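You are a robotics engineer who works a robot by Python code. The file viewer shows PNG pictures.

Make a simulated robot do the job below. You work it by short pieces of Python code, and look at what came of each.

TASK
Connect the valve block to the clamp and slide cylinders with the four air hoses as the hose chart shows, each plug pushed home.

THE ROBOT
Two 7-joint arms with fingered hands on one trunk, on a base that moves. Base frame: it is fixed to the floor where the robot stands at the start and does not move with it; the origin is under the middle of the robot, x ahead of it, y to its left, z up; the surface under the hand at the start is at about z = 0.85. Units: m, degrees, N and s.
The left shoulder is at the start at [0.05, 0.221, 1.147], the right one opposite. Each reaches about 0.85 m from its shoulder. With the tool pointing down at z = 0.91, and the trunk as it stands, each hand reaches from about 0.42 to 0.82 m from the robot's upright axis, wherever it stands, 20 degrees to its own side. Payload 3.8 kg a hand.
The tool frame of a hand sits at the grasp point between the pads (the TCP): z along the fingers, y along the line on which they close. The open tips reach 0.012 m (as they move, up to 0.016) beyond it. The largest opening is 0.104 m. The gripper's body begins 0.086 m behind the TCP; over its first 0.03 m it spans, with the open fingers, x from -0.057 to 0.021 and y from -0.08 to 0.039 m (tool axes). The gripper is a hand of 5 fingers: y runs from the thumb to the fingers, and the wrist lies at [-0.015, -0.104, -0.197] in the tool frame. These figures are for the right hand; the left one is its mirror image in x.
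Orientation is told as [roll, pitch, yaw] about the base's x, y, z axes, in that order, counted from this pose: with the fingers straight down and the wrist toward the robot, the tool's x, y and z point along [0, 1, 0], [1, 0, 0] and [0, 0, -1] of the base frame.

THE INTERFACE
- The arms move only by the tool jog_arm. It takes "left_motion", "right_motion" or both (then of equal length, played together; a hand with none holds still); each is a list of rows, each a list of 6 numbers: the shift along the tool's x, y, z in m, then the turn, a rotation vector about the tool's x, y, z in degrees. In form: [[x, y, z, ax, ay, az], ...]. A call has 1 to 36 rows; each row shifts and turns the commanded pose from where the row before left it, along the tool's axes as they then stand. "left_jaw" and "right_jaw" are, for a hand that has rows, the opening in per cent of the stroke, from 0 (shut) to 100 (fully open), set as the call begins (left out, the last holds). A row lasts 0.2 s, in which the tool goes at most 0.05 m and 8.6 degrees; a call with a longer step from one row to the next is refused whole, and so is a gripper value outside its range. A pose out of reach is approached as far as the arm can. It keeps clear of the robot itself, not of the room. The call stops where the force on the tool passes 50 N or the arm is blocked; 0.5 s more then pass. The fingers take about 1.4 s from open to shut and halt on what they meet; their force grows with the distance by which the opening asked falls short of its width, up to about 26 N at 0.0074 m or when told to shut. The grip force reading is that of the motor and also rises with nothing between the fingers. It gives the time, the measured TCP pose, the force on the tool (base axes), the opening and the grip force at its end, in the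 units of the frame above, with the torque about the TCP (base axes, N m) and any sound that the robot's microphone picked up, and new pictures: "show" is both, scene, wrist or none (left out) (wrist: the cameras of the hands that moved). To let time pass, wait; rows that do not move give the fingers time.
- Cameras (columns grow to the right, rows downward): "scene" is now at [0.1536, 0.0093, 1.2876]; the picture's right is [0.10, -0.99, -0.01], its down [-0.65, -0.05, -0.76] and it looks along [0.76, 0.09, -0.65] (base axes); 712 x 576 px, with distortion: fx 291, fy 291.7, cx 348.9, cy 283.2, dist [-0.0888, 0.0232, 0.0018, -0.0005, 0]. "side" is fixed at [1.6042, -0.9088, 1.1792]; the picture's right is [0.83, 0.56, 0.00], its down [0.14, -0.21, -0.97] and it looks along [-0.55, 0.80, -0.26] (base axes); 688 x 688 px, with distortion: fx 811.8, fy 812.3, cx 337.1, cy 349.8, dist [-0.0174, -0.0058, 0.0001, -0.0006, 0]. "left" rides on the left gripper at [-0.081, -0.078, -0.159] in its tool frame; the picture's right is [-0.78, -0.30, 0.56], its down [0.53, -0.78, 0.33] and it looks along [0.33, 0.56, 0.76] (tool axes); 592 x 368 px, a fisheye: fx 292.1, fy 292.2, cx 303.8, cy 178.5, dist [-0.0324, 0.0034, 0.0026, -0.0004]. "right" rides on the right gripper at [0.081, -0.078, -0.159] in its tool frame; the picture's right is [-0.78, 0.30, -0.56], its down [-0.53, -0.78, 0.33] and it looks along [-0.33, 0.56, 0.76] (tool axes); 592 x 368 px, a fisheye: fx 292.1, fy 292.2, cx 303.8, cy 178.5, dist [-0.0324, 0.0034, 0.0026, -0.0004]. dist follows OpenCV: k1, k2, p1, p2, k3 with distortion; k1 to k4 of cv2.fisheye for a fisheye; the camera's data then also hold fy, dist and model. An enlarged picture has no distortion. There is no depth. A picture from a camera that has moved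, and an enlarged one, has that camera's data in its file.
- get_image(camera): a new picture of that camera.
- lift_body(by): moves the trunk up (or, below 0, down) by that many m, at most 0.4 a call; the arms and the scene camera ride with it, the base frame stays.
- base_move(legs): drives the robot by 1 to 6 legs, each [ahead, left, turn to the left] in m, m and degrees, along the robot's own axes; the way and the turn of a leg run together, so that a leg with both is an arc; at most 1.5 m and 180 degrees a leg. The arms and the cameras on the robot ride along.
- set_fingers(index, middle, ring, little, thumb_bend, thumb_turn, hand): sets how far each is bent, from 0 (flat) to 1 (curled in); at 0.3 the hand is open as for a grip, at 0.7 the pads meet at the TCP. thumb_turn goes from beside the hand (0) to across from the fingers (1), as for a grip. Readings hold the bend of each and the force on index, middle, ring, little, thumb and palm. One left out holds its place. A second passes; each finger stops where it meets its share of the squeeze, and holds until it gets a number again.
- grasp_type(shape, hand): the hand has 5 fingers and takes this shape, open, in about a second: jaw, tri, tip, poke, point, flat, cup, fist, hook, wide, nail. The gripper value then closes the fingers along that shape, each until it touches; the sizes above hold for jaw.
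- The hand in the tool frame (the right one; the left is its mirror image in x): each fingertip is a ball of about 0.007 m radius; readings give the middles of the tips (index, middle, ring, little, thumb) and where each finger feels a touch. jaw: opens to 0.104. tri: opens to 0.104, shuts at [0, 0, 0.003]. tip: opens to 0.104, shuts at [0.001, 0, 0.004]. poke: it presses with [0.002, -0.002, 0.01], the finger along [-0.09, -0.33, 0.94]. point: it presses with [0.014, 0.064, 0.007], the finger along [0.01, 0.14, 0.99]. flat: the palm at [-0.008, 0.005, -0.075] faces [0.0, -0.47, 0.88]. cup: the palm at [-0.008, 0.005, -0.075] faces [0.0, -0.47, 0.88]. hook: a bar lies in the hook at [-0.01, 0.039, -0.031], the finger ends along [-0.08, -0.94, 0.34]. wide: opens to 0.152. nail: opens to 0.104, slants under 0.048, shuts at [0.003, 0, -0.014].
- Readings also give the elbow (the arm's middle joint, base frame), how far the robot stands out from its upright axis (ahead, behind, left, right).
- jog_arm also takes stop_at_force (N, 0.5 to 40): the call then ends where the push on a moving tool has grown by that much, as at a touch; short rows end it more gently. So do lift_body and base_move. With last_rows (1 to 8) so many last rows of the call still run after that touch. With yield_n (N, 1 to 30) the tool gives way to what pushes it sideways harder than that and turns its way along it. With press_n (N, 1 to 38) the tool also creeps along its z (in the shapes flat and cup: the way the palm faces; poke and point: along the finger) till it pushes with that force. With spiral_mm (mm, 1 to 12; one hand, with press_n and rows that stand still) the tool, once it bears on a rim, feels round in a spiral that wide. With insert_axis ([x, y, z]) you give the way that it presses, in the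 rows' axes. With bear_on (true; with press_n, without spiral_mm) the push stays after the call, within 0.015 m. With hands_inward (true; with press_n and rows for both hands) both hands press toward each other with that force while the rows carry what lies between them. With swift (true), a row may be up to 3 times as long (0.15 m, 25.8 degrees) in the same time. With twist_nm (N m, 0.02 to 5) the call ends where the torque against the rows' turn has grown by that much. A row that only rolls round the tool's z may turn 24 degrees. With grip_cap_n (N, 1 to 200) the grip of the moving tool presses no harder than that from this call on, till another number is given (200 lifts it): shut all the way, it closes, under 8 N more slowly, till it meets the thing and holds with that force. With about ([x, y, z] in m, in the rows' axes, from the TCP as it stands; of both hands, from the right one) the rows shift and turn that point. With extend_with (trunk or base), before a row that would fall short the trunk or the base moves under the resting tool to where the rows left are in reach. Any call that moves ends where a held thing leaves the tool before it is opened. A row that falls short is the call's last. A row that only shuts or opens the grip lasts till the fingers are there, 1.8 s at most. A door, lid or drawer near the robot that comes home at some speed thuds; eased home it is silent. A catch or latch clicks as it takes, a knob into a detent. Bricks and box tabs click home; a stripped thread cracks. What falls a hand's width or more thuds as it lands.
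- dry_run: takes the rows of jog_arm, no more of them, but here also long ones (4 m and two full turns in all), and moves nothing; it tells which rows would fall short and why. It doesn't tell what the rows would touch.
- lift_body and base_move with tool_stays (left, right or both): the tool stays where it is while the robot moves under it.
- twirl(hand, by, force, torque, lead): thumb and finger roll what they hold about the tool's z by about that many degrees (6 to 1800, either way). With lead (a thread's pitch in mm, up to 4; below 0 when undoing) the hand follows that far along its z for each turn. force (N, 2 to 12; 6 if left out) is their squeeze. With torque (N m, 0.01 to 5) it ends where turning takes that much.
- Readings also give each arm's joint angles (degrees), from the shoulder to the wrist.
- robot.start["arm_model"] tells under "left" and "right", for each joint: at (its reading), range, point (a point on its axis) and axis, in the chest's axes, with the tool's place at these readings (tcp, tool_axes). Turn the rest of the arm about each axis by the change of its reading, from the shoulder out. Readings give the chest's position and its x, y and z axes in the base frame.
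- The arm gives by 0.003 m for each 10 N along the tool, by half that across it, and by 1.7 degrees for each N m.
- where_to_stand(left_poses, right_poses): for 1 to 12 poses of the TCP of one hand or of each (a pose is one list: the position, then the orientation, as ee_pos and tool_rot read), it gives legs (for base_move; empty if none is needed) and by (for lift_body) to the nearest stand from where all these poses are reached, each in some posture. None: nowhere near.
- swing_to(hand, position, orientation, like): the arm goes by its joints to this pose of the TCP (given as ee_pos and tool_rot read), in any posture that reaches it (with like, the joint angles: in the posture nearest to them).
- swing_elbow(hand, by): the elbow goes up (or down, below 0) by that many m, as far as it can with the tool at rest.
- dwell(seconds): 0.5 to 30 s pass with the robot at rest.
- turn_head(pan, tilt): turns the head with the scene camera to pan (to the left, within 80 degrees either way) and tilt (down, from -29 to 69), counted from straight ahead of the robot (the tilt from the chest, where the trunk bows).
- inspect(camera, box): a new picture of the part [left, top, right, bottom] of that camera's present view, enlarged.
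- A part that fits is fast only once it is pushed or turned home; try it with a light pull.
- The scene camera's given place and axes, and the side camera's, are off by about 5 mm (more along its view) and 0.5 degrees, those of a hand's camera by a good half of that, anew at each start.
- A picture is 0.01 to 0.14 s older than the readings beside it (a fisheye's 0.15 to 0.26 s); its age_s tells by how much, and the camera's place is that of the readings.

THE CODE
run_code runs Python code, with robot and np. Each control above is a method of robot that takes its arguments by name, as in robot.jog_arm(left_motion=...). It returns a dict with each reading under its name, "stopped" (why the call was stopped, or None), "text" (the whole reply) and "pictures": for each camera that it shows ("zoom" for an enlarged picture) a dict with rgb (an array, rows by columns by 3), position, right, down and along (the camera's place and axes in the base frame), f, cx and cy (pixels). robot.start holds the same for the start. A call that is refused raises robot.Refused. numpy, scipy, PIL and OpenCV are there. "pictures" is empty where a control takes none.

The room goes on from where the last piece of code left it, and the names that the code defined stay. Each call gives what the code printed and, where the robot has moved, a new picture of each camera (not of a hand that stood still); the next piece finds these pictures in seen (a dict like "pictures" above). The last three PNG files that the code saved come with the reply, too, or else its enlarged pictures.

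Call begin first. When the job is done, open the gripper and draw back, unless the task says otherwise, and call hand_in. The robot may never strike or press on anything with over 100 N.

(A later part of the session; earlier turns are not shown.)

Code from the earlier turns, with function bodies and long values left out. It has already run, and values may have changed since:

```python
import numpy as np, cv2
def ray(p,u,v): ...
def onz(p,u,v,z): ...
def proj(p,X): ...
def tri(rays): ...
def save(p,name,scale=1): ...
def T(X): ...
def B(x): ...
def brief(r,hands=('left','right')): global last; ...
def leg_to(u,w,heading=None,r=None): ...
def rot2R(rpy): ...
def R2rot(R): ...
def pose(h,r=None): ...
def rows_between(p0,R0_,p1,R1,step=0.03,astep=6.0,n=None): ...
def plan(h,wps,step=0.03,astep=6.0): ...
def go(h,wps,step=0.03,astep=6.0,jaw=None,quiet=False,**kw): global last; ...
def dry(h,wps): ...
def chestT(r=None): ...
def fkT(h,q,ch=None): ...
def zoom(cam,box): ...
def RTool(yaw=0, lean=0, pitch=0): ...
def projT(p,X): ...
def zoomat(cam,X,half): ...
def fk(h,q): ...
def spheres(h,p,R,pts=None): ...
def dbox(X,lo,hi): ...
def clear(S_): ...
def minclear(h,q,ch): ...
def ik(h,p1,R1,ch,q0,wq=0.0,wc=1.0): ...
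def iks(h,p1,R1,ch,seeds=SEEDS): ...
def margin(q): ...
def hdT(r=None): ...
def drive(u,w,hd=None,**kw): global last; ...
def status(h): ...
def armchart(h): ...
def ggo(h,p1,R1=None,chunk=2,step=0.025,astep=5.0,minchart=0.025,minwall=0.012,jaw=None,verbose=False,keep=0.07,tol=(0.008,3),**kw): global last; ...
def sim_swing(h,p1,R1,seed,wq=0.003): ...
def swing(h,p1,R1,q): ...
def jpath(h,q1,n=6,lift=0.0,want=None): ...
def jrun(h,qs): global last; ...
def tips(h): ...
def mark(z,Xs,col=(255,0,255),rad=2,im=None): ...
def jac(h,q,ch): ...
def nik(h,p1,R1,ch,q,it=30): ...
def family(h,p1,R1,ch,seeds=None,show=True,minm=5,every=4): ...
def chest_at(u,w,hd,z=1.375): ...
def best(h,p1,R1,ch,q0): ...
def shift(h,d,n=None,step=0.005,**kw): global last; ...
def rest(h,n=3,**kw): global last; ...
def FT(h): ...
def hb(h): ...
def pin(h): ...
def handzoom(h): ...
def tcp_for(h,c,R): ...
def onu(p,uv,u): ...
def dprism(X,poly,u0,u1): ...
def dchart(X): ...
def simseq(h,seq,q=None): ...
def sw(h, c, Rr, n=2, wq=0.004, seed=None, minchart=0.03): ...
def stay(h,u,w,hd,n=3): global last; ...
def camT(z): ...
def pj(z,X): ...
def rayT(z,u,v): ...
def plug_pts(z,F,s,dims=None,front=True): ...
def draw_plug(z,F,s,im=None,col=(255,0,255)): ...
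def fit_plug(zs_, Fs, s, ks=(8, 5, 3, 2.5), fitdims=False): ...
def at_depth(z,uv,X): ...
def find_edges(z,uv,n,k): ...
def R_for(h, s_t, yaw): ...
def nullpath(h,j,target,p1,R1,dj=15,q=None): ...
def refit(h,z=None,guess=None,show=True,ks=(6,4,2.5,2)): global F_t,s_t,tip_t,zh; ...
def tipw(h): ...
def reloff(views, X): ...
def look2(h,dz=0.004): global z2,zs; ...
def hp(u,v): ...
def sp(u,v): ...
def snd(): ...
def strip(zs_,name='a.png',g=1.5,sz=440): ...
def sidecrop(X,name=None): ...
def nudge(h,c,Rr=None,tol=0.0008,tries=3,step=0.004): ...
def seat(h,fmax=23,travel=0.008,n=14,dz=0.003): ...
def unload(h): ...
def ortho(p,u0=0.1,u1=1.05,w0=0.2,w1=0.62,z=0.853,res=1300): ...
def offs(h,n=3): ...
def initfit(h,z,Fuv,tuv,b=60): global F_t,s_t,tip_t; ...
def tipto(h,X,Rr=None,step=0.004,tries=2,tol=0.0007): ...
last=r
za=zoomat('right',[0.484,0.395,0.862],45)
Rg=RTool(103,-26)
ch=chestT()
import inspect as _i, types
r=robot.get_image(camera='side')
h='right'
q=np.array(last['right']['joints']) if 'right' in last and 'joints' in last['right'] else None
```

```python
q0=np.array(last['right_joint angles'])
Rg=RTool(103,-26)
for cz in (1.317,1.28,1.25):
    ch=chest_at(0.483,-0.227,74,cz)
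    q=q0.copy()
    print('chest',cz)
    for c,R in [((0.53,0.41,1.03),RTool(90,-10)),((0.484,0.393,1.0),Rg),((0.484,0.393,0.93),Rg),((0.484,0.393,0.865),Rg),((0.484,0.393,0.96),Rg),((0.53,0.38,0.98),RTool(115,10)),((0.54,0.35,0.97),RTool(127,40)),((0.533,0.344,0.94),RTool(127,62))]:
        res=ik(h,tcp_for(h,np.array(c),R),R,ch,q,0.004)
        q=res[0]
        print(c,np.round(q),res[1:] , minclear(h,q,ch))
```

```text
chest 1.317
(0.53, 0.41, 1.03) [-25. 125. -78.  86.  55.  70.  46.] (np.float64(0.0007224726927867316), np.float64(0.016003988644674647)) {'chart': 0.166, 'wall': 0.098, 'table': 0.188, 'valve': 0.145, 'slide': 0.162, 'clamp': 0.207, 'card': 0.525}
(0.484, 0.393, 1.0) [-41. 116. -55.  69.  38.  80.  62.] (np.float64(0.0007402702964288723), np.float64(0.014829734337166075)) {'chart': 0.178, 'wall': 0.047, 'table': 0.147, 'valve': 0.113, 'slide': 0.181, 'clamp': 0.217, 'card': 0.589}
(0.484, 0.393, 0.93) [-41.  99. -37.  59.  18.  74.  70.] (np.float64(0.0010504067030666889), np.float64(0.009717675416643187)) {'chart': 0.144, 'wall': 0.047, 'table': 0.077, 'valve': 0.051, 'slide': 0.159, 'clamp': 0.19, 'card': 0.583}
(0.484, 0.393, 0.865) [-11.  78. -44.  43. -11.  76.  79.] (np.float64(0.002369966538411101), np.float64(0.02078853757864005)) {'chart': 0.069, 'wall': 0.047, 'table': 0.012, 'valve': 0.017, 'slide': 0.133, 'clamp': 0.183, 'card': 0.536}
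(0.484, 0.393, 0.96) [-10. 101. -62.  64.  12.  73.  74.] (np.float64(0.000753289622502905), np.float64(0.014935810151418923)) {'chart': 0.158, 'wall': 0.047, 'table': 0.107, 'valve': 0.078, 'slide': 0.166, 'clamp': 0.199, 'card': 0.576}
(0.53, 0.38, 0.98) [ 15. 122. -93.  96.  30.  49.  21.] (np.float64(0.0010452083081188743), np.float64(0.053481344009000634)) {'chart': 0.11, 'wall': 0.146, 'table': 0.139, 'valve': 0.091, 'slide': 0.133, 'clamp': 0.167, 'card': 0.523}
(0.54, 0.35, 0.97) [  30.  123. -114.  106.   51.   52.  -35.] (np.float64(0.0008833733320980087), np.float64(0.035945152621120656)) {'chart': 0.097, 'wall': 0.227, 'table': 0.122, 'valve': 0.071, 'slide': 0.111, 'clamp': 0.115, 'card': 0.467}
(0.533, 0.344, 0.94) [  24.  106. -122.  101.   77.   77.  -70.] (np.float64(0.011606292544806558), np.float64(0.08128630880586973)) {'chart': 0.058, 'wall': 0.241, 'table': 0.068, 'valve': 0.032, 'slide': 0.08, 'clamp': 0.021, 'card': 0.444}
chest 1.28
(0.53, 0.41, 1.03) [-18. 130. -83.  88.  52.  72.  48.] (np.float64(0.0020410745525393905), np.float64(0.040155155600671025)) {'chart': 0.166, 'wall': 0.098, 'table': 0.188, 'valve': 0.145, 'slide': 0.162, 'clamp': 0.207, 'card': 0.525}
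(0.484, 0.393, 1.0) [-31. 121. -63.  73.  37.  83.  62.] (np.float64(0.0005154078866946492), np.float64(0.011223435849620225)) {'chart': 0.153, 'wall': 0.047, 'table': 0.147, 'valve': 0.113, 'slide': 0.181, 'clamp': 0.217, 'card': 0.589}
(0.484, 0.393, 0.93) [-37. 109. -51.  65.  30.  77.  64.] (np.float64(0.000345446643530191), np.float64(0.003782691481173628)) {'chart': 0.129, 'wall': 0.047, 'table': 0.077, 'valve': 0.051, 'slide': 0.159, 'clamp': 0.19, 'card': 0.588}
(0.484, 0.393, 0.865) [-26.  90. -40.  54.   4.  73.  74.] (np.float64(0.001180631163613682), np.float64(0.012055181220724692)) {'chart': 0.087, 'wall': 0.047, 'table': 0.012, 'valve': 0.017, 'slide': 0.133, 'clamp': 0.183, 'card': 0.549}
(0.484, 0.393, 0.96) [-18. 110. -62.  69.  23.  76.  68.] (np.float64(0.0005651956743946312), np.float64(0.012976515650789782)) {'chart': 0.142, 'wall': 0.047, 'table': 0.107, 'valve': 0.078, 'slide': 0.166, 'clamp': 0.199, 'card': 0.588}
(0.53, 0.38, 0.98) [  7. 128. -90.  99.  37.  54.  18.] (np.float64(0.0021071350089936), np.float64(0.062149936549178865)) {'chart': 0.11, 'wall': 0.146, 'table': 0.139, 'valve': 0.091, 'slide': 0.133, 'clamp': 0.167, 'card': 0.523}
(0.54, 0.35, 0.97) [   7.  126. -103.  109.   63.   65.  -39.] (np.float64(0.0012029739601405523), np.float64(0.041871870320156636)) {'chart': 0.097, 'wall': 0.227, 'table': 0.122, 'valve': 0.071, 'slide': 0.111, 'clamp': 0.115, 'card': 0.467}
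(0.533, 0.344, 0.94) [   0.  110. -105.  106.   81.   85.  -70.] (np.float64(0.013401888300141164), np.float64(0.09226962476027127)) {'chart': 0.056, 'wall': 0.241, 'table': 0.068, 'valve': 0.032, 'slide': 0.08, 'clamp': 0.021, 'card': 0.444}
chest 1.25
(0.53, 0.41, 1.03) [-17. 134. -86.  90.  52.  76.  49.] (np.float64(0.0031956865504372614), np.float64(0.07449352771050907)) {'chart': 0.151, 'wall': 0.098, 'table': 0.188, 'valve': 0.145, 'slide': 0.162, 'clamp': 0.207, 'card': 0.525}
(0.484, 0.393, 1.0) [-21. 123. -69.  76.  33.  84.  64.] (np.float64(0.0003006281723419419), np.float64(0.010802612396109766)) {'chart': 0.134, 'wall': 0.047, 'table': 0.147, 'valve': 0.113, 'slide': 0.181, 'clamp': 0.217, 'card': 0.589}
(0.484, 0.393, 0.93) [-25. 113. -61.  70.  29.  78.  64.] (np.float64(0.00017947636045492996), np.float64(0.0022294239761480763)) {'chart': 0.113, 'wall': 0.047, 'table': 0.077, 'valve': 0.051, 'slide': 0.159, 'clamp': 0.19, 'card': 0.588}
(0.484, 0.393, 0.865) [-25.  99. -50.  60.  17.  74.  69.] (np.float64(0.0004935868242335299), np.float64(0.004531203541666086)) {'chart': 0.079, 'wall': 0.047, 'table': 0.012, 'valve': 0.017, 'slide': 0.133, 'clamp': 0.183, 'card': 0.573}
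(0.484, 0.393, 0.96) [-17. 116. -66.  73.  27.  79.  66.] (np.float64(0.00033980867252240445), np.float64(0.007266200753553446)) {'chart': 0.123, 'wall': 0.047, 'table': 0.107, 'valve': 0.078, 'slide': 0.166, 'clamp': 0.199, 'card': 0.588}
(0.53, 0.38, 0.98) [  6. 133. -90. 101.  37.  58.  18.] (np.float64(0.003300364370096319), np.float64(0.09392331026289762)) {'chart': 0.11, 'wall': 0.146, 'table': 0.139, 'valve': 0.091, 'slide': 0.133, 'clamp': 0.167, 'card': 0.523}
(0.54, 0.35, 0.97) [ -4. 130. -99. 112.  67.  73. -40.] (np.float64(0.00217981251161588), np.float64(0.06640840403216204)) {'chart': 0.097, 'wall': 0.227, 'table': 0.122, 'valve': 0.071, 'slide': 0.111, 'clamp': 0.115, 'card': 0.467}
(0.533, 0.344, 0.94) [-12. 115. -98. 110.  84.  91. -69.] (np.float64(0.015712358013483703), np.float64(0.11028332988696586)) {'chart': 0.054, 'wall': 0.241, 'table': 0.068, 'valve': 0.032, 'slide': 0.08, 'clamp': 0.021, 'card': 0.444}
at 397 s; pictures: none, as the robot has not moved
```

```python
last=robot.lift_body(by=-0.035); hb(h); print(status(h))
sw(h,np.array([0.51,0.40,1.0]),RTool(90,-12),2); hb(h)
sw(h,np.array([0.49,0.395,0.975]),Rg,2); hb(h); print(status(h), last['right_joint angles'])
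r=robot.get_image(camera='right'); save(r['pictures']['right']['rgb'],'r.png',2)
```

```text
t 398.4 None [0.5703 0.4301 1.0087] F [0.  1.1 0.3] op 0.0221 gf 0.0 ff [0.0, 0.0, 0.1, 0.0, 0.1, 0.1] tips [0.0034, 0.0197, -0.0142] [0.0016, -0.0196, -0.0148] touch None
{'chart': 0.111, 'wall': 0.119, 'table': 0.182, 'valve': 0.139, 'slide': 0.133, 'clamp': 0.184, 'card': 0.491}
  t 399.3 None [-0.4, 130.8, -89.8, 96.3, 48.6, 54.1, 49.2] dq 1 0.131 0.124
  t 400.3 None [-1.7, 125.2, -83.1, 89.1, 36.7, 61.1, 57.2] dq 1 0.153 0.101
t 400.3 stopped None
  right T [0.5082 0.4006 0.9868] rot [11.9, 0.1, 136.7] F [-0.6, -0.1, -0.6] op 0.0221 gf 0.1 q [-1.7, 125.2, -83.1, 89.1, 36.7, 61.1, 57.2] elbT [0.5764 0.2427 1.4241]
  base T [ 0.4826 -0.2268] 120.8 chest [ 0.5002 -0.2316  1.2816] trunk [-0.352, 0.105]
t 400.3 None [0.5082 0.4006 0.9868] F [-0.4 -0.5 -0.6] op 0.0221 gf 0.1 ff [0.0, 0.0, 0.0, 0.1, 0.1, 0.0] tips [0.0034, 0.0197, -0.0142] [0.0016, -0.0196, -0.0148] touch None
  t 401.2 None [-6.4, 118.8, -76.8, 79.9, 29.6, 68.9, 63.3] dq 0 0.163 0.072
  t 402.2 None [-11.3, 111.3, -67.7, 69.6, 20.3, 77.1, 69.7] dq 0 0.147 0.045
t 402.2 stopped None
  right T [0.4902 0.3912 0.9602] rot [26.1, 0.0, 149.6] F [0.2, -0.9, -0.3] op 0.0221 gf 0.1 q [-11.3, 111.3, -67.7, 69.6, 20.3, 77.1, 69.7] elbT [0.5711 0.271  1.358 ]
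  base T [ 0.4826 -0.2268] 120.8 chest [ 0.5005 -0.2315  1.2816] trunk [-0.352, 0.105]
t 402.2 None [0.4902 0.3912 0.9602] F [ 0.8 -0.5 -0.3] op 0.0221 gf 0.1 ff [0.0, 0.1, 0.0, 0.0, 0.0, 0.0] tips [0.0034, 0.0197, -0.0142] [0.0016, -0.0196, -0.0148] touch None
{'chart': 0.147, 'wall': 0.045, 'table': 0.122, 'valve': 0.091, 'slide': 0.166, 'clamp': 0.202, 'card': 0.583} [-11.3, 111.3, -67.7, 69.6, 20.3, 77.1, 69.7]
at 402 s; pictures: scene, right, left, side, r.png
```

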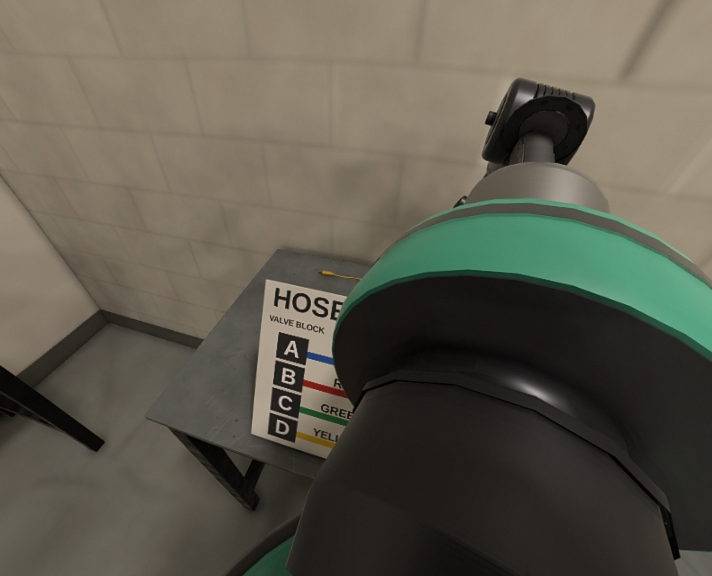

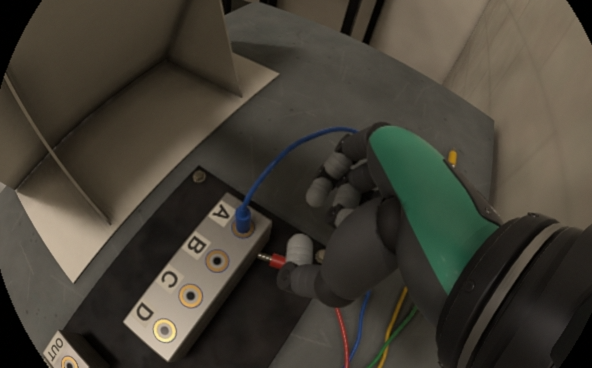

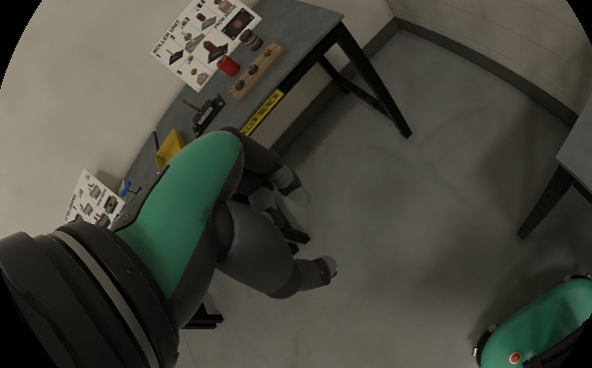

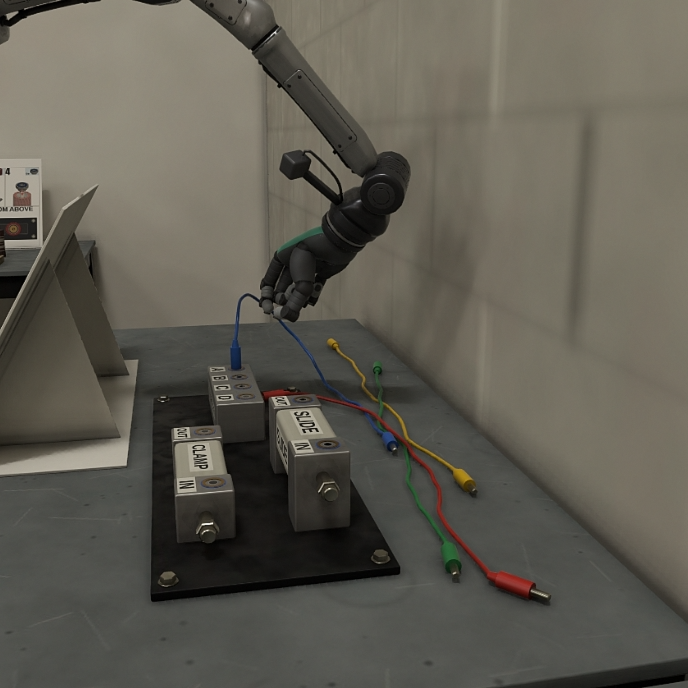

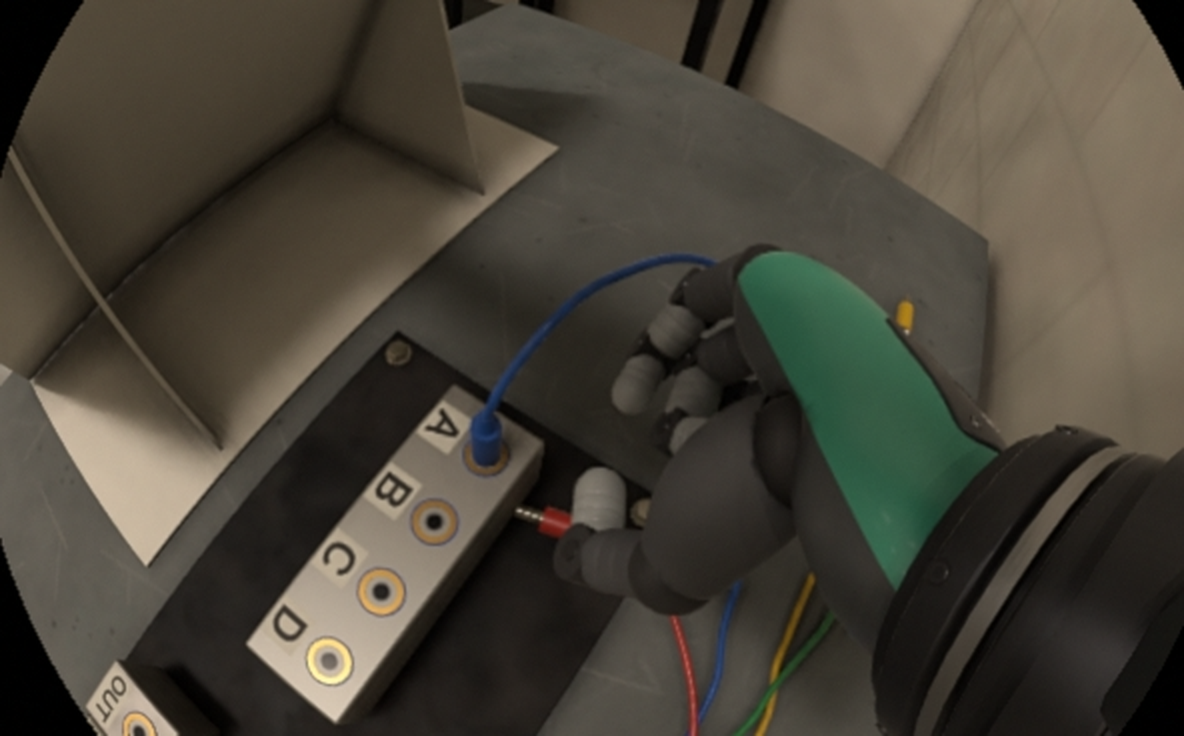

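```python
ggo(h,tcp_for(h,np.array([0.487,0.396,0.895]),Rg),Rg,step=0.015,jaw=22); hb(h); print(pin(h),status(h), last['right_joint angles'])
z=handzoom(h)
print(type(z))
zs=zoomat('side',np.array([0.485,0.395,0.875]),45)
save(zs['rgb'],'zs.png',1)
```

```text
t 404.6 stopped None
  right T [0.4882 0.393  0.8821] rot [25.9, 0.0, 149.6] F [0.8, 0.0, 0.8] op 0.0221 gf 0.0 q [-12.7, 96.2, -59.0, 58.0, 10.6, 74.1, 72.7] elbT [0.5853 0.2801 1.2845]
  base T [ 0.4826 -0.2268] 120.8 chest [ 0.5004 -0.2316  1.2816] trunk [-0.352, 0.105]
  err 0.0016 m 0.1 deg swings 0 worst {'chart': 0.106, 'wall': 0.044, 'table': 0.044, 'valve': 0.026, 'slide': 0.145, 'clamp': 0.183, 'card': 0.563}
t 404.6 None [0.4882 0.393  0.8821] F [0.6 0.5 0.8] op 0.0221 gf 0.0 ff [0.0, 0.1, 0.0, 0.0, 0.0, 0.0] tips [0.0034, 0.0197, -0.0142] [0.0016, -0.0196, -0.0148] touch None
[0.4874 0.3965 0.8965] {'chart': 0.106, 'wall': 0.044, 'table': 0.044, 'valve': 0.026, 'slide': 0.145, 'clamp': 0.183, 'card': 0.563} [-12.7, 96.2, -59.0, 58.0, 10.6, 74.1, 72.7]
<class 'dict'>
at 405 s; pictures: scene, right, side, zs.png
```

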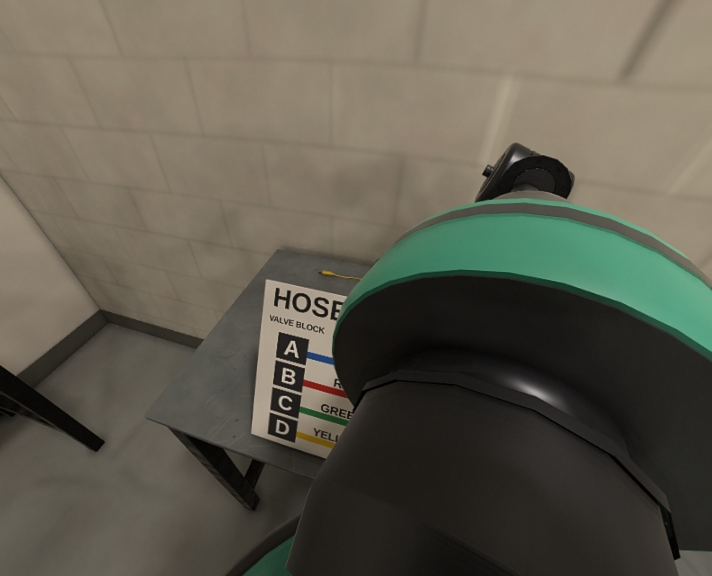

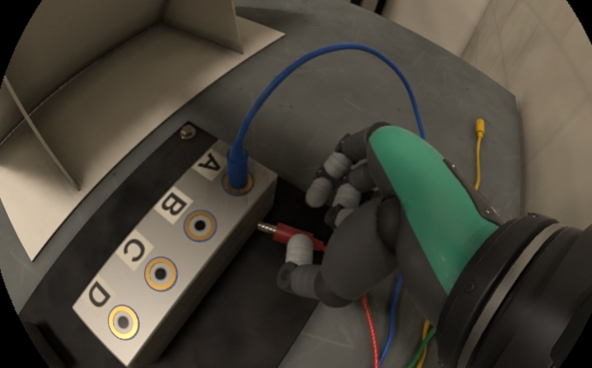

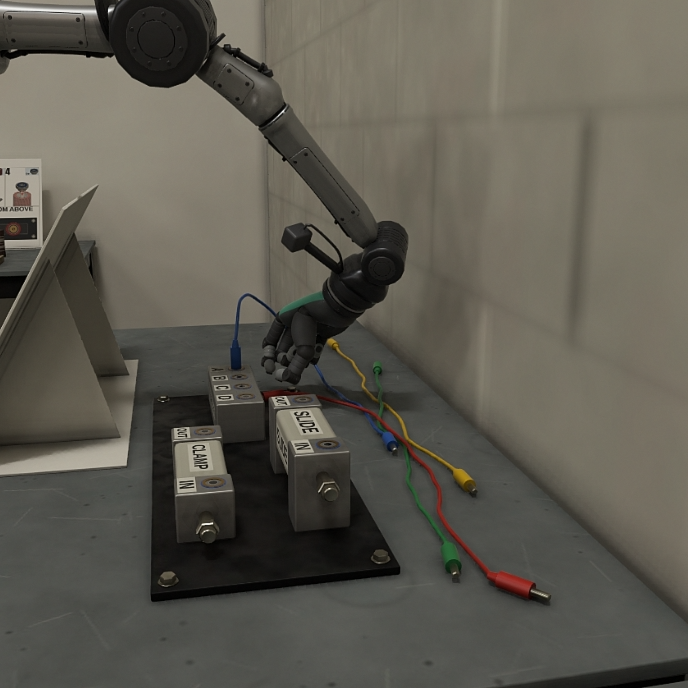

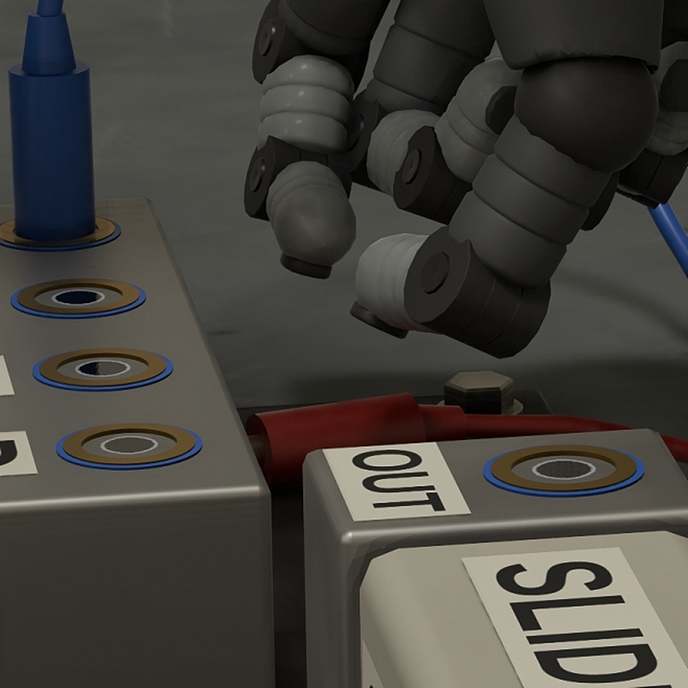

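```python
z=handzoom(h)
print(z['rgb'].shape)
im=None
pts=[np.array([0.484,0.393,0.8615]),np.array([0.487,0.378,0.8615]),np.array([0.480,0.407,0.8615]),pin(h)]
for X in pts: print(np.round(projT(z,X),1))
save(z['rgb'],'zh.png',2)
```

```text
(592, 592, 3)
[272.6 363.8]
[161.8 320. ]
[381.2 397.5]
[330.3 290.2]
at 405 s; pictures: zh.png
```

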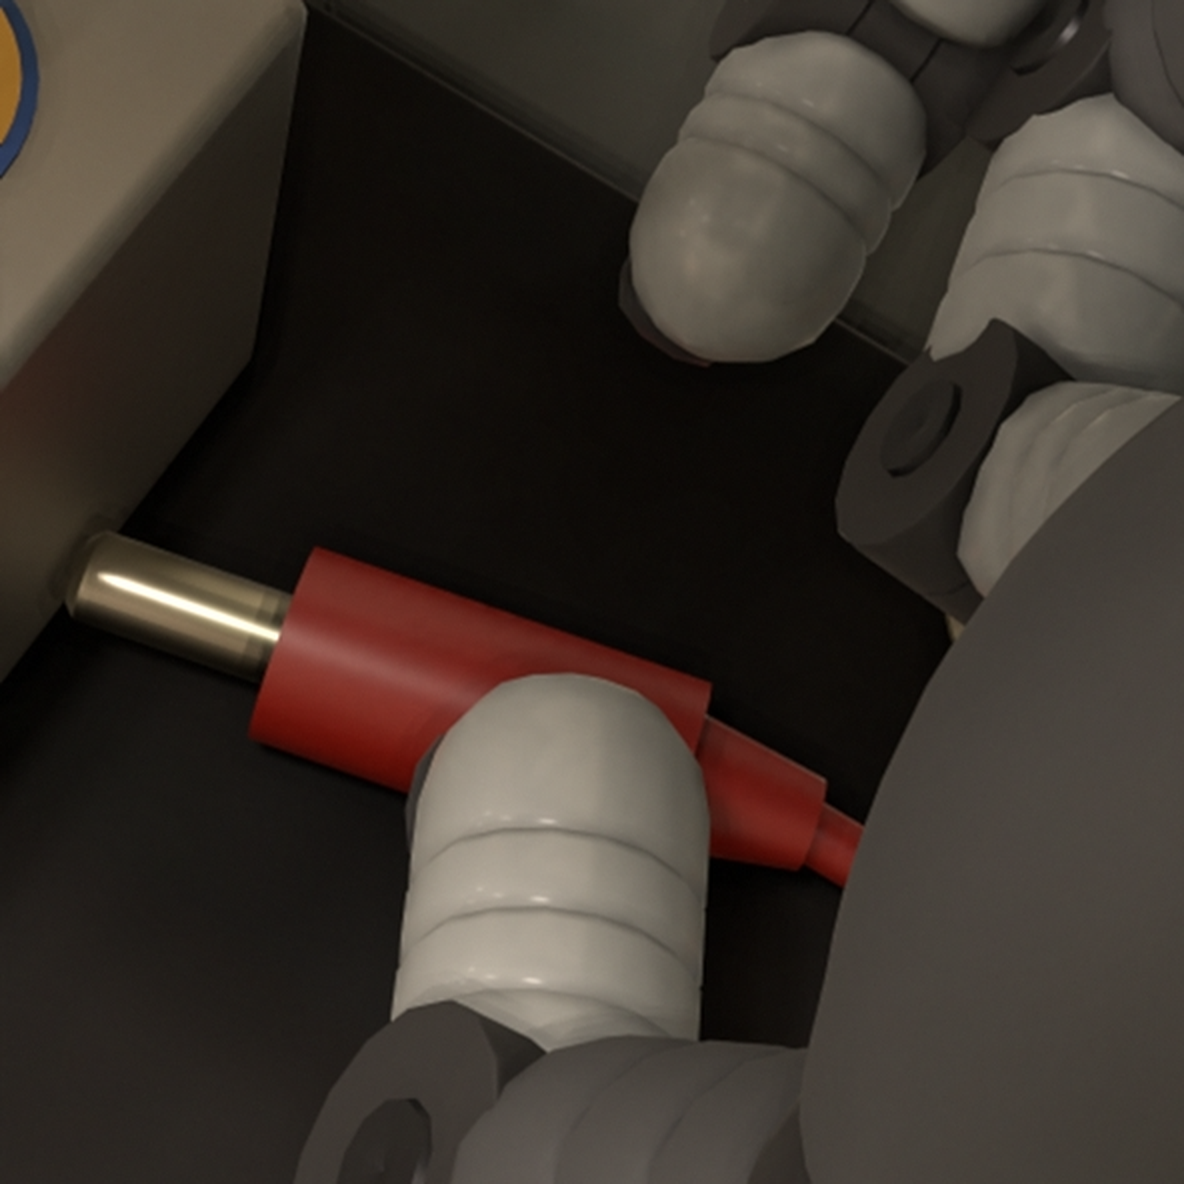

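```python
Ff=T(onz(z,141.5,321.5,0.862)); Bk=T(onz(z,340,388,0.862)); tp=T(onz(z,42.5,286,0.862))
print(Ff,Bk,tp,np.linalg.norm(Ff-Bk))
ax=(tp-Bk); ax[2]=0; ax/=np.linalg.norm(ax); print(ax, np.degrees(np.arctan2(ax[0],-ax[1]))+90)
print(Rg)
c=(Ff+Bk)/2; print(c)
```

```text
[0.4888 0.376  0.862 ] [0.4821 0.4019 0.862 ] [0.4919 0.3629 0.862 ] 0.026751517476735508
[ 0.2441 -0.9698  0.    ] 104.12618035425757
[[ 0.2022 -0.9744  0.0986]
 [-0.8758 -0.225  -0.4271]
 [ 0.4384  0.     -0.8988]]
[0.4855 0.389  0.862 ]
at 405 s; pictures: none, as the robot has not moved
```

```python
c=Ff-ax*0.015; c[2]=0.876
Rg=RTool(104,-26)
nudge(h,c,Rg); print(pin(h)); hb(h)
z=handzoom(h)
shift(h,np.array([0,0,-0.016]),n=8,stop_at_force=3); hb(h); print(pin(h),FT(h))
z2=handzoom(h)
zs=zoomat('side',np.array([0.485,0.395,0.875]),45)
strip([z,z2,zs])
```

```text
[0.4849 0.3906 0.8738]
t 408.9 None [0.4857 0.3871 0.8595] F [-0.1 -1.1  0.4] op 0.0221 gf 0.0 ff [0.1, 0.0, 0.1, 0.1, 0.0, 0.0] tips [0.0034, 0.0197, -0.0142] [0.0016, -0.0196, -0.0148] touch None
t 410.6 stopped in row 6 (right hand): the force on the tool changed by as much as was asked; the commanded pose now lies on the row's line, as far along as the tool got [0.4853 0.3886 0.8522] F [-1.6  0.5  0.4] op 0.0223 gf 0.1 ff [0.1, 0.1, 1.2, 0.0, 0.1, 0.0] tips [0.0034, 0.0197, -0.0142] [0.0016, -0.0196, -0.0148] touch [None, None, [-0.0319, 0.0212, -0.0299], None, None]
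[0.4844 0.3921 0.8666] [-1.6119  0.5402  0.4   ]
at 411 s; pictures: scene, right, side, a.png
```

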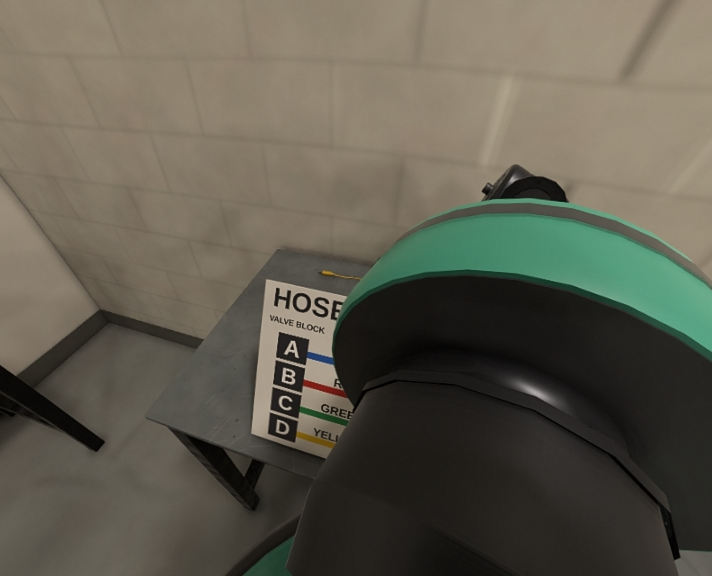

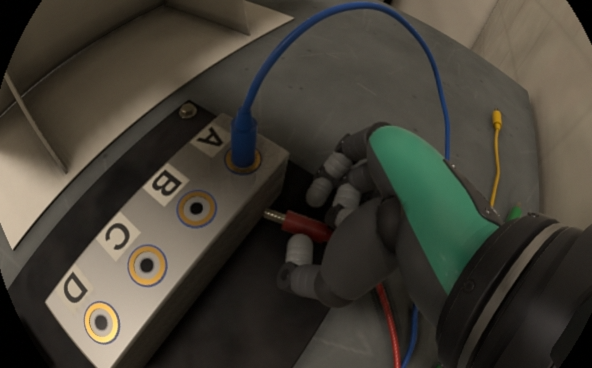

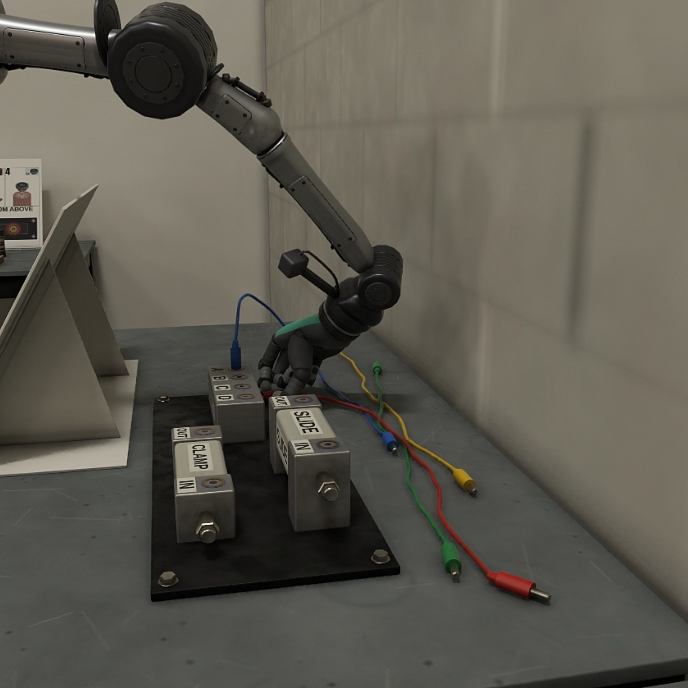

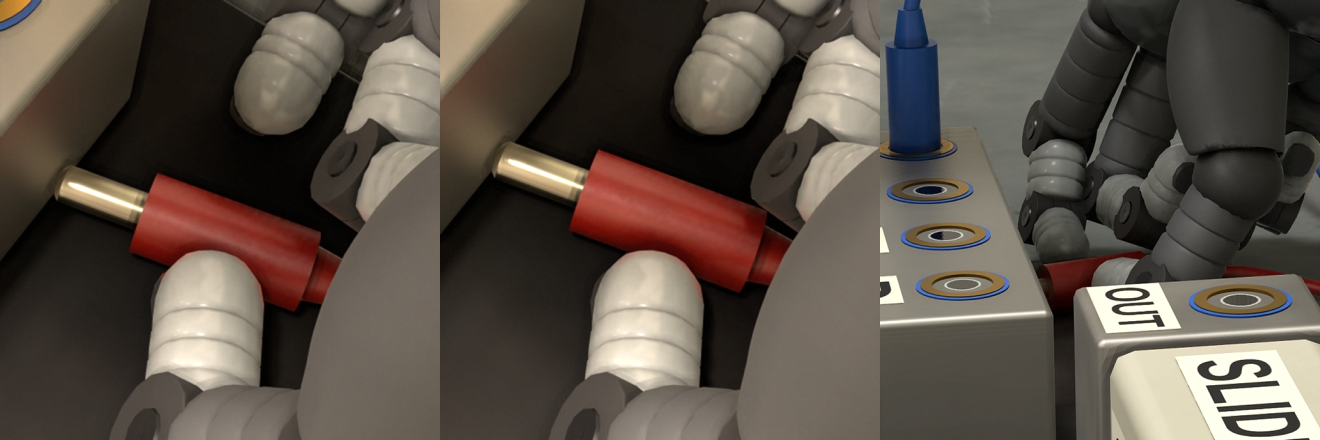

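```python
shift(h,np.array([0,0,0.001]),n=1)
rest(h,4,right_jaw=9,grip_cap_n=2); hb(h)
za=handzoom(h)
shift(h,np.array([0.04,0.006,0.0]),n=10,stop_at_force=4); hb(h); print(pin(h))
z2=handzoom(h)
strip([za,z2])
```

```text
t 413.0 None [0.4868 0.3878 0.8534] F [-0.1 -0.2 -0.3] op 0.0099 gf 1.7 ff [1.4, 0.0, 0.2, 0.0, 1.1, 0.0] tips [0.0027, 0.0099, -0.0139] [0.0016, -0.0138, -0.0161] touch [[0.0029, 0.0048, -0.0127], None, None, None, [0.0007, -0.0076, -0.0136]]
t 415.5 None [0.5257 0.3939 0.8532] F [-0.8 -0.5  1.2] op 0.0095 gf 1.2 ff [1.9, 0.1, 0.0, 0.1, 1.0, 0.1] tips [0.0027, 0.0099, -0.0139] [0.0017, -0.0148, -0.0151] touch [[0.0032, 0.005, -0.0129], None, None, None, [0.0019, -0.0067, -0.0138]]
[0.5248 0.3974 0.8676]
at 416 s; pictures: scene, right, side, a.png
```

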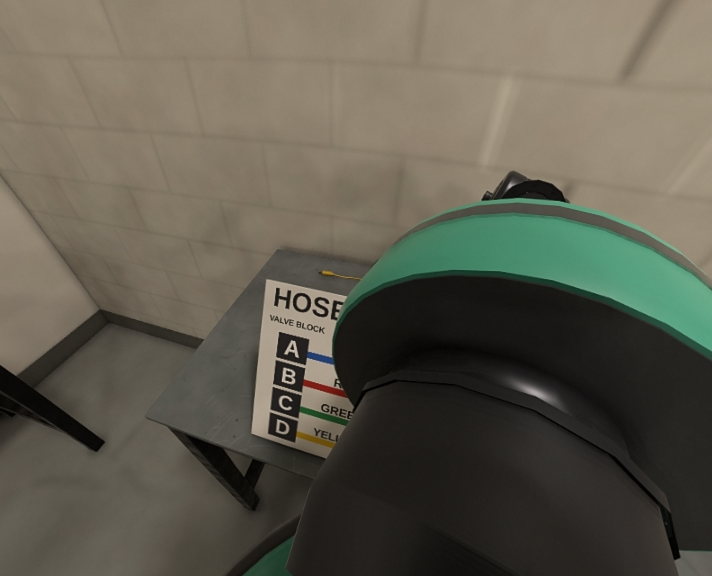

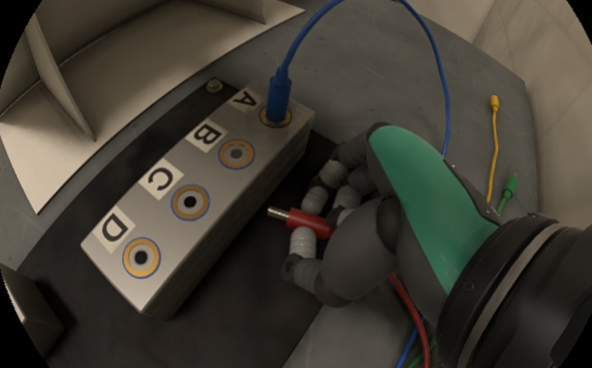

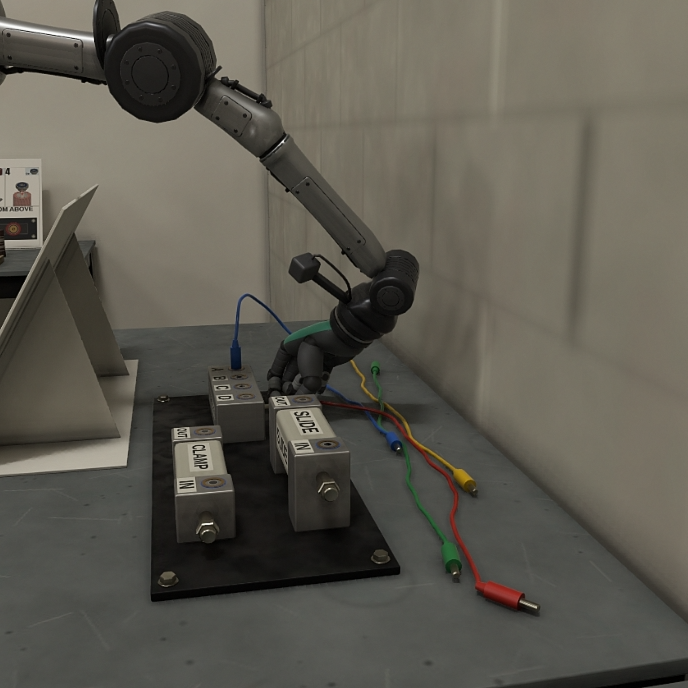

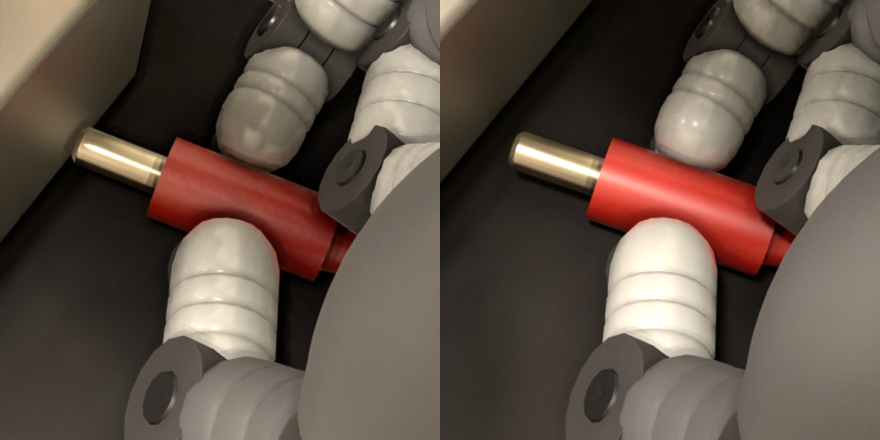

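```python
rest(h,4,right_jaw=22); 
shift(h,np.array([0,0.001,0.002]),n=1)
shift(h,np.array([0,0,-0.012]),n=8,stop_at_force=3); hb(h); print(pin(h),FT(h))
za=handzoom(h)
strip([za])
```

```text
t 419.6 stopped in row 5 (right hand): the force on the tool changed by as much as was asked; the commanded pose now lies on the row's line, as far along as the tool got [0.5257 0.3947 0.8518] F [0.6 0.3 0.1] op 0.0234 gf 0.0 ff [0.3, 0.1, 0.2, 0.0, 0.5, 0.1] tips [0.0031, 0.0191, -0.0136] [0.0037, -0.019, -0.0158] touch [None, None, None, None, [-0.0016, -0.0218, -0.0077]]
[0.5248 0.3983 0.8662] [0.5734 0.2669 0.1   ]
at 420 s; pictures: scene, right, side, a.png
```

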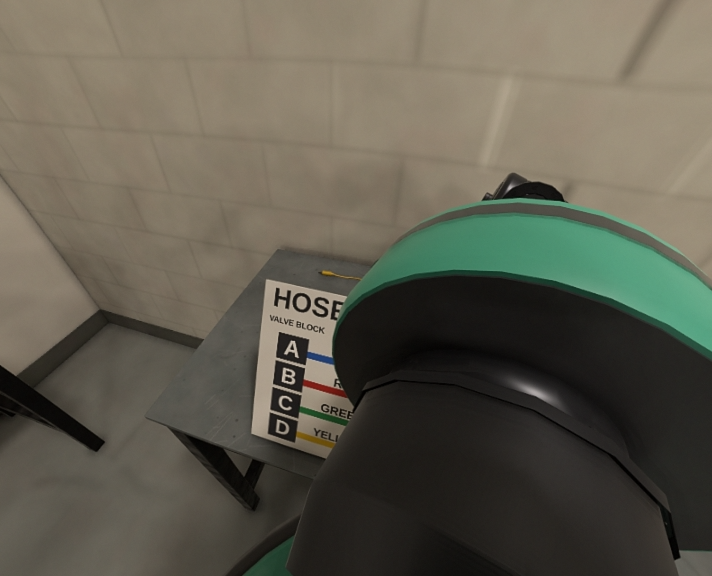

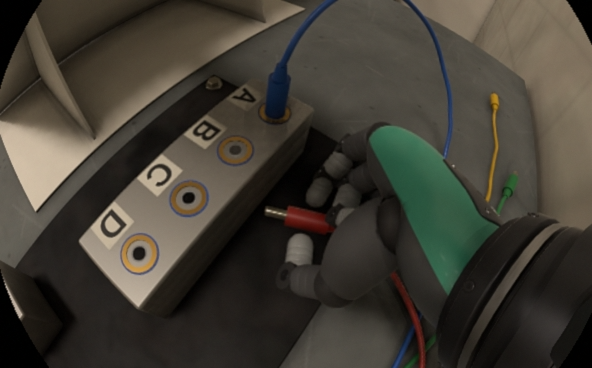

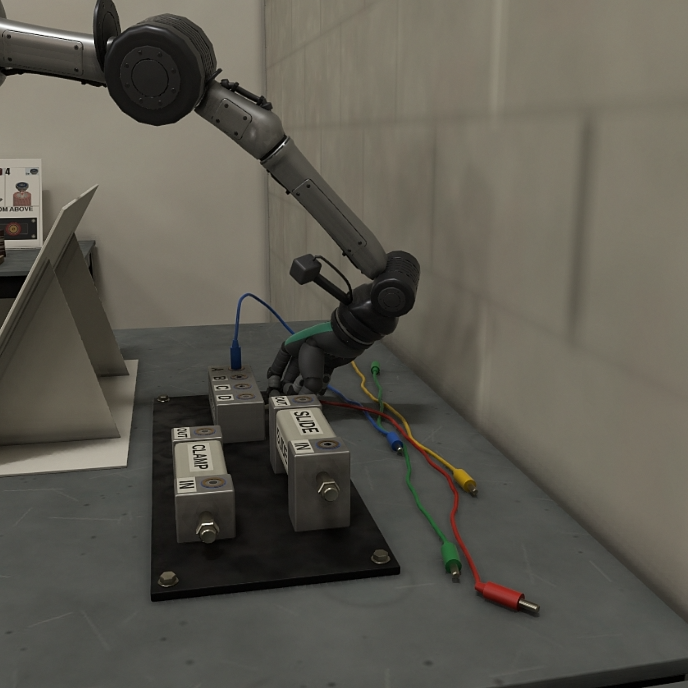

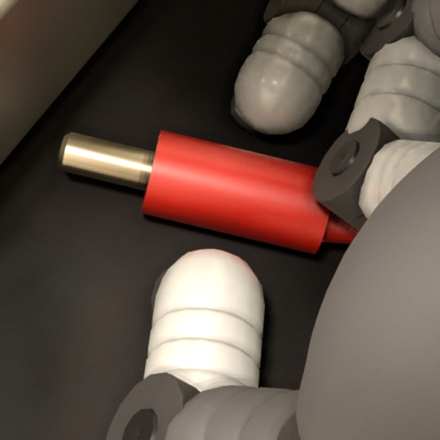

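```python
k=592/440
Ff=T(onz(za,152*k,173*k,0.8635)); Bk=T(onz(za,327*k,208*k,0.8635)); tp=T(onz(za,62*k,154*k,0.8635))
print(Ff,Bk,tp,np.linalg.norm(Ff-Bk))
ax=(tp-Bk); ax[2]=0; ax/=np.linalg.norm(ax); print(ax, np.degrees(np.arctan2(ax[0],-ax[1]))+90)
print(Ff-ax*0.015,pin(h))
```

```text
[0.5254 0.3835 0.8635] [0.5147 0.4083 0.8635] [0.5307 0.3708 0.8635] 0.02704480180285732
[ 0.3932 -0.9194  0.    ] 113.15609773911629
[0.5195 0.3973 0.8635] [0.5248 0.3983 0.8662]
at 420 s; pictures: none, as the robot has not moved
```

```python
Rg=RTool(112,-26)
shift(h,np.array([0,0,0.003]),n=1)
nudge(h,np.array([0.520,0.397,0.8695]),Rg); print(pin(h))
shift(h,np.array([0,0,-0.010]),n=7,stop_at_force=3); hb(h); print(pin(h),FT(h))
za=handzoom(h)
rest(h,8,right_jaw=0,grip_cap_n=10,press_n=3); hb(h); print(pin(h))
zb=handzoom(h)
strip([za,zb])
```

```text
[0.5204 0.3993 0.8701]
t 425.8 stopped in row 5 (right hand): the force on the tool changed by as much as was asked; the commanded pose now lies on the row's line, as far along as the tool got [0.5206 0.3954 0.8517] F [-0.4 -0.1  2.4] op 0.0231 gf 0.1 ff [1.5, 0.1, 0.0, 0.0, 1.2, 0.0] tips [0.0023, 0.0186, -0.0143] [0.003, -0.0197, -0.0151] touch [[-0.0032, 0.0204, -0.0083], None, None, None, [-0.0023, -0.0224, -0.0073]]
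[0.5192 0.3988 0.866 ] [-0.428  -0.1295  2.4   ]
t 427.9 None [0.5216 0.3957 0.8516] F [-0.8  1.4  2.4] op 0.0077 gf 10.2 ff [8.8, 0.1, 0.0, 0.0, 8.9, 0.0] tips [0.004, 0.0092, -0.0133] [0.0028, -0.0122, -0.0154] touch [[0.0025, 0.0051, -0.0141], None, None, None, [0.0023, -0.008, -0.0138]]
[0.5202 0.3991 0.8659]
at 428 s; pictures: scene, right, side, a.png
```

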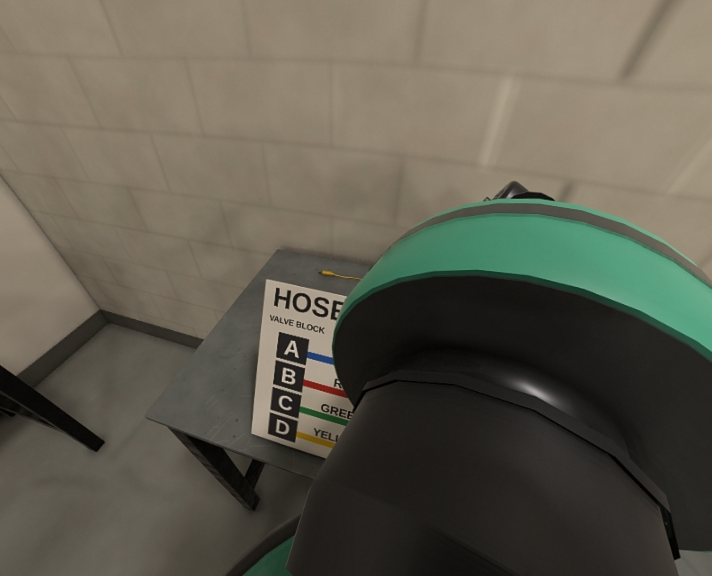

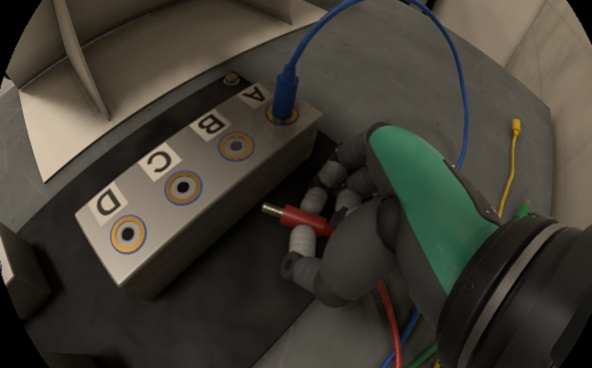

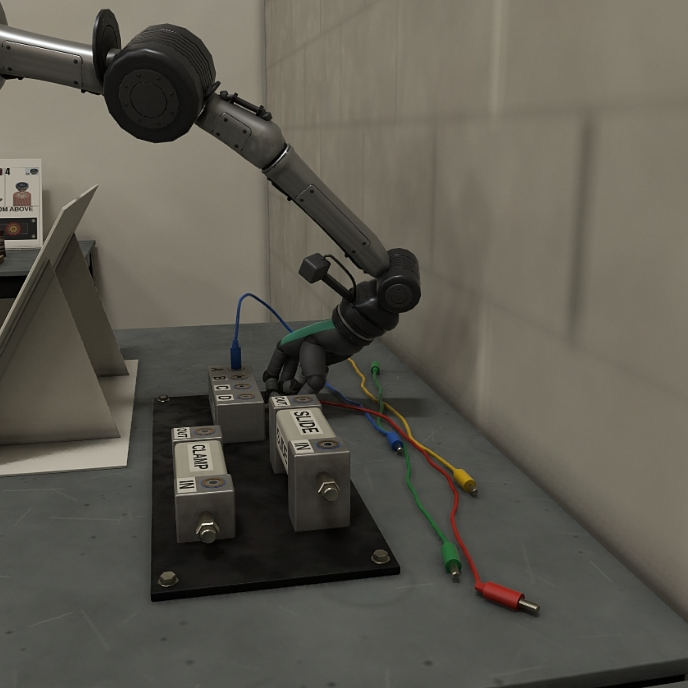

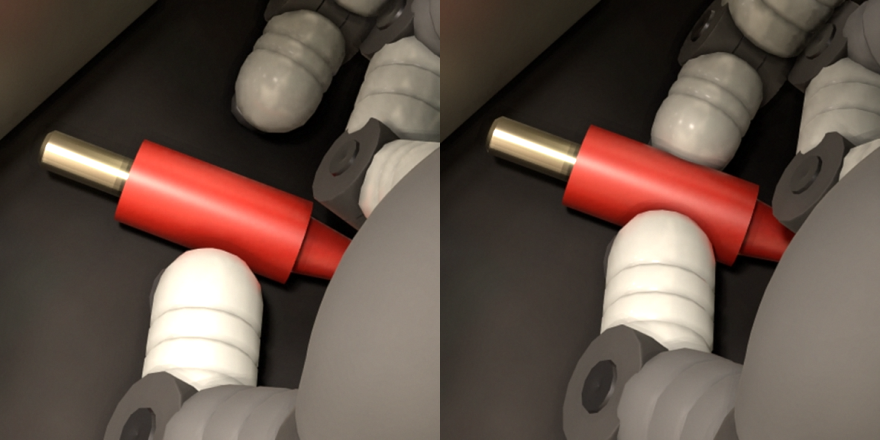

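```python
shift(h,np.array([0,0,0.024]),n=6); hb(h)
za=handzoom(h)
shift(h,np.array([0,0,0.064]),n=8); hb(h); print(pin(h),last['right_joint angles'],status(h))
zb=handzoom(h)
zs=zoomat('side',pin(h),45)
strip([za,zb,zs])
```

```text
t 429.6 None [0.5222 0.395  0.8742] F [ 1.1 -0.4 -0.8] op 0.0071 gf 4.4 ff [4.1, 0.1, 0.1, 0.1, 3.9, 0.0] tips [0.0042, 0.0103, -0.0129] [0.0036, -0.0136, -0.0149] touch [[0.0044, 0.005, -0.0125], None, None, None, [0.0017, -0.0081, -0.0126]]
t 431.7 None [0.522  0.3962 0.9392] F [ 0.2 -0.4  0.1] op 0.0071 gf 4.9 ff [4.2, 0.0, 0.0, 0.0, 3.9, 0.1] tips [0.0042, 0.0103, -0.0129] [0.0036, -0.0136, -0.0149] touch [[0.0043, 0.0052, -0.0133], None, None, None, [0.0019, -0.0082, -0.0125]]
[0.5206 0.3996 0.9535] [-13.1, 104.9, -65.2, 61.1, 12.5, 82.4, 64.8] {'chart': 0.132, 'wall': 0.029, 'table': 0.101, 'valve': 0.072, 'slide': 0.133, 'clamp': 0.177, 'card': 0.571}
at 432 s; pictures: scene, right, side, a.png
```

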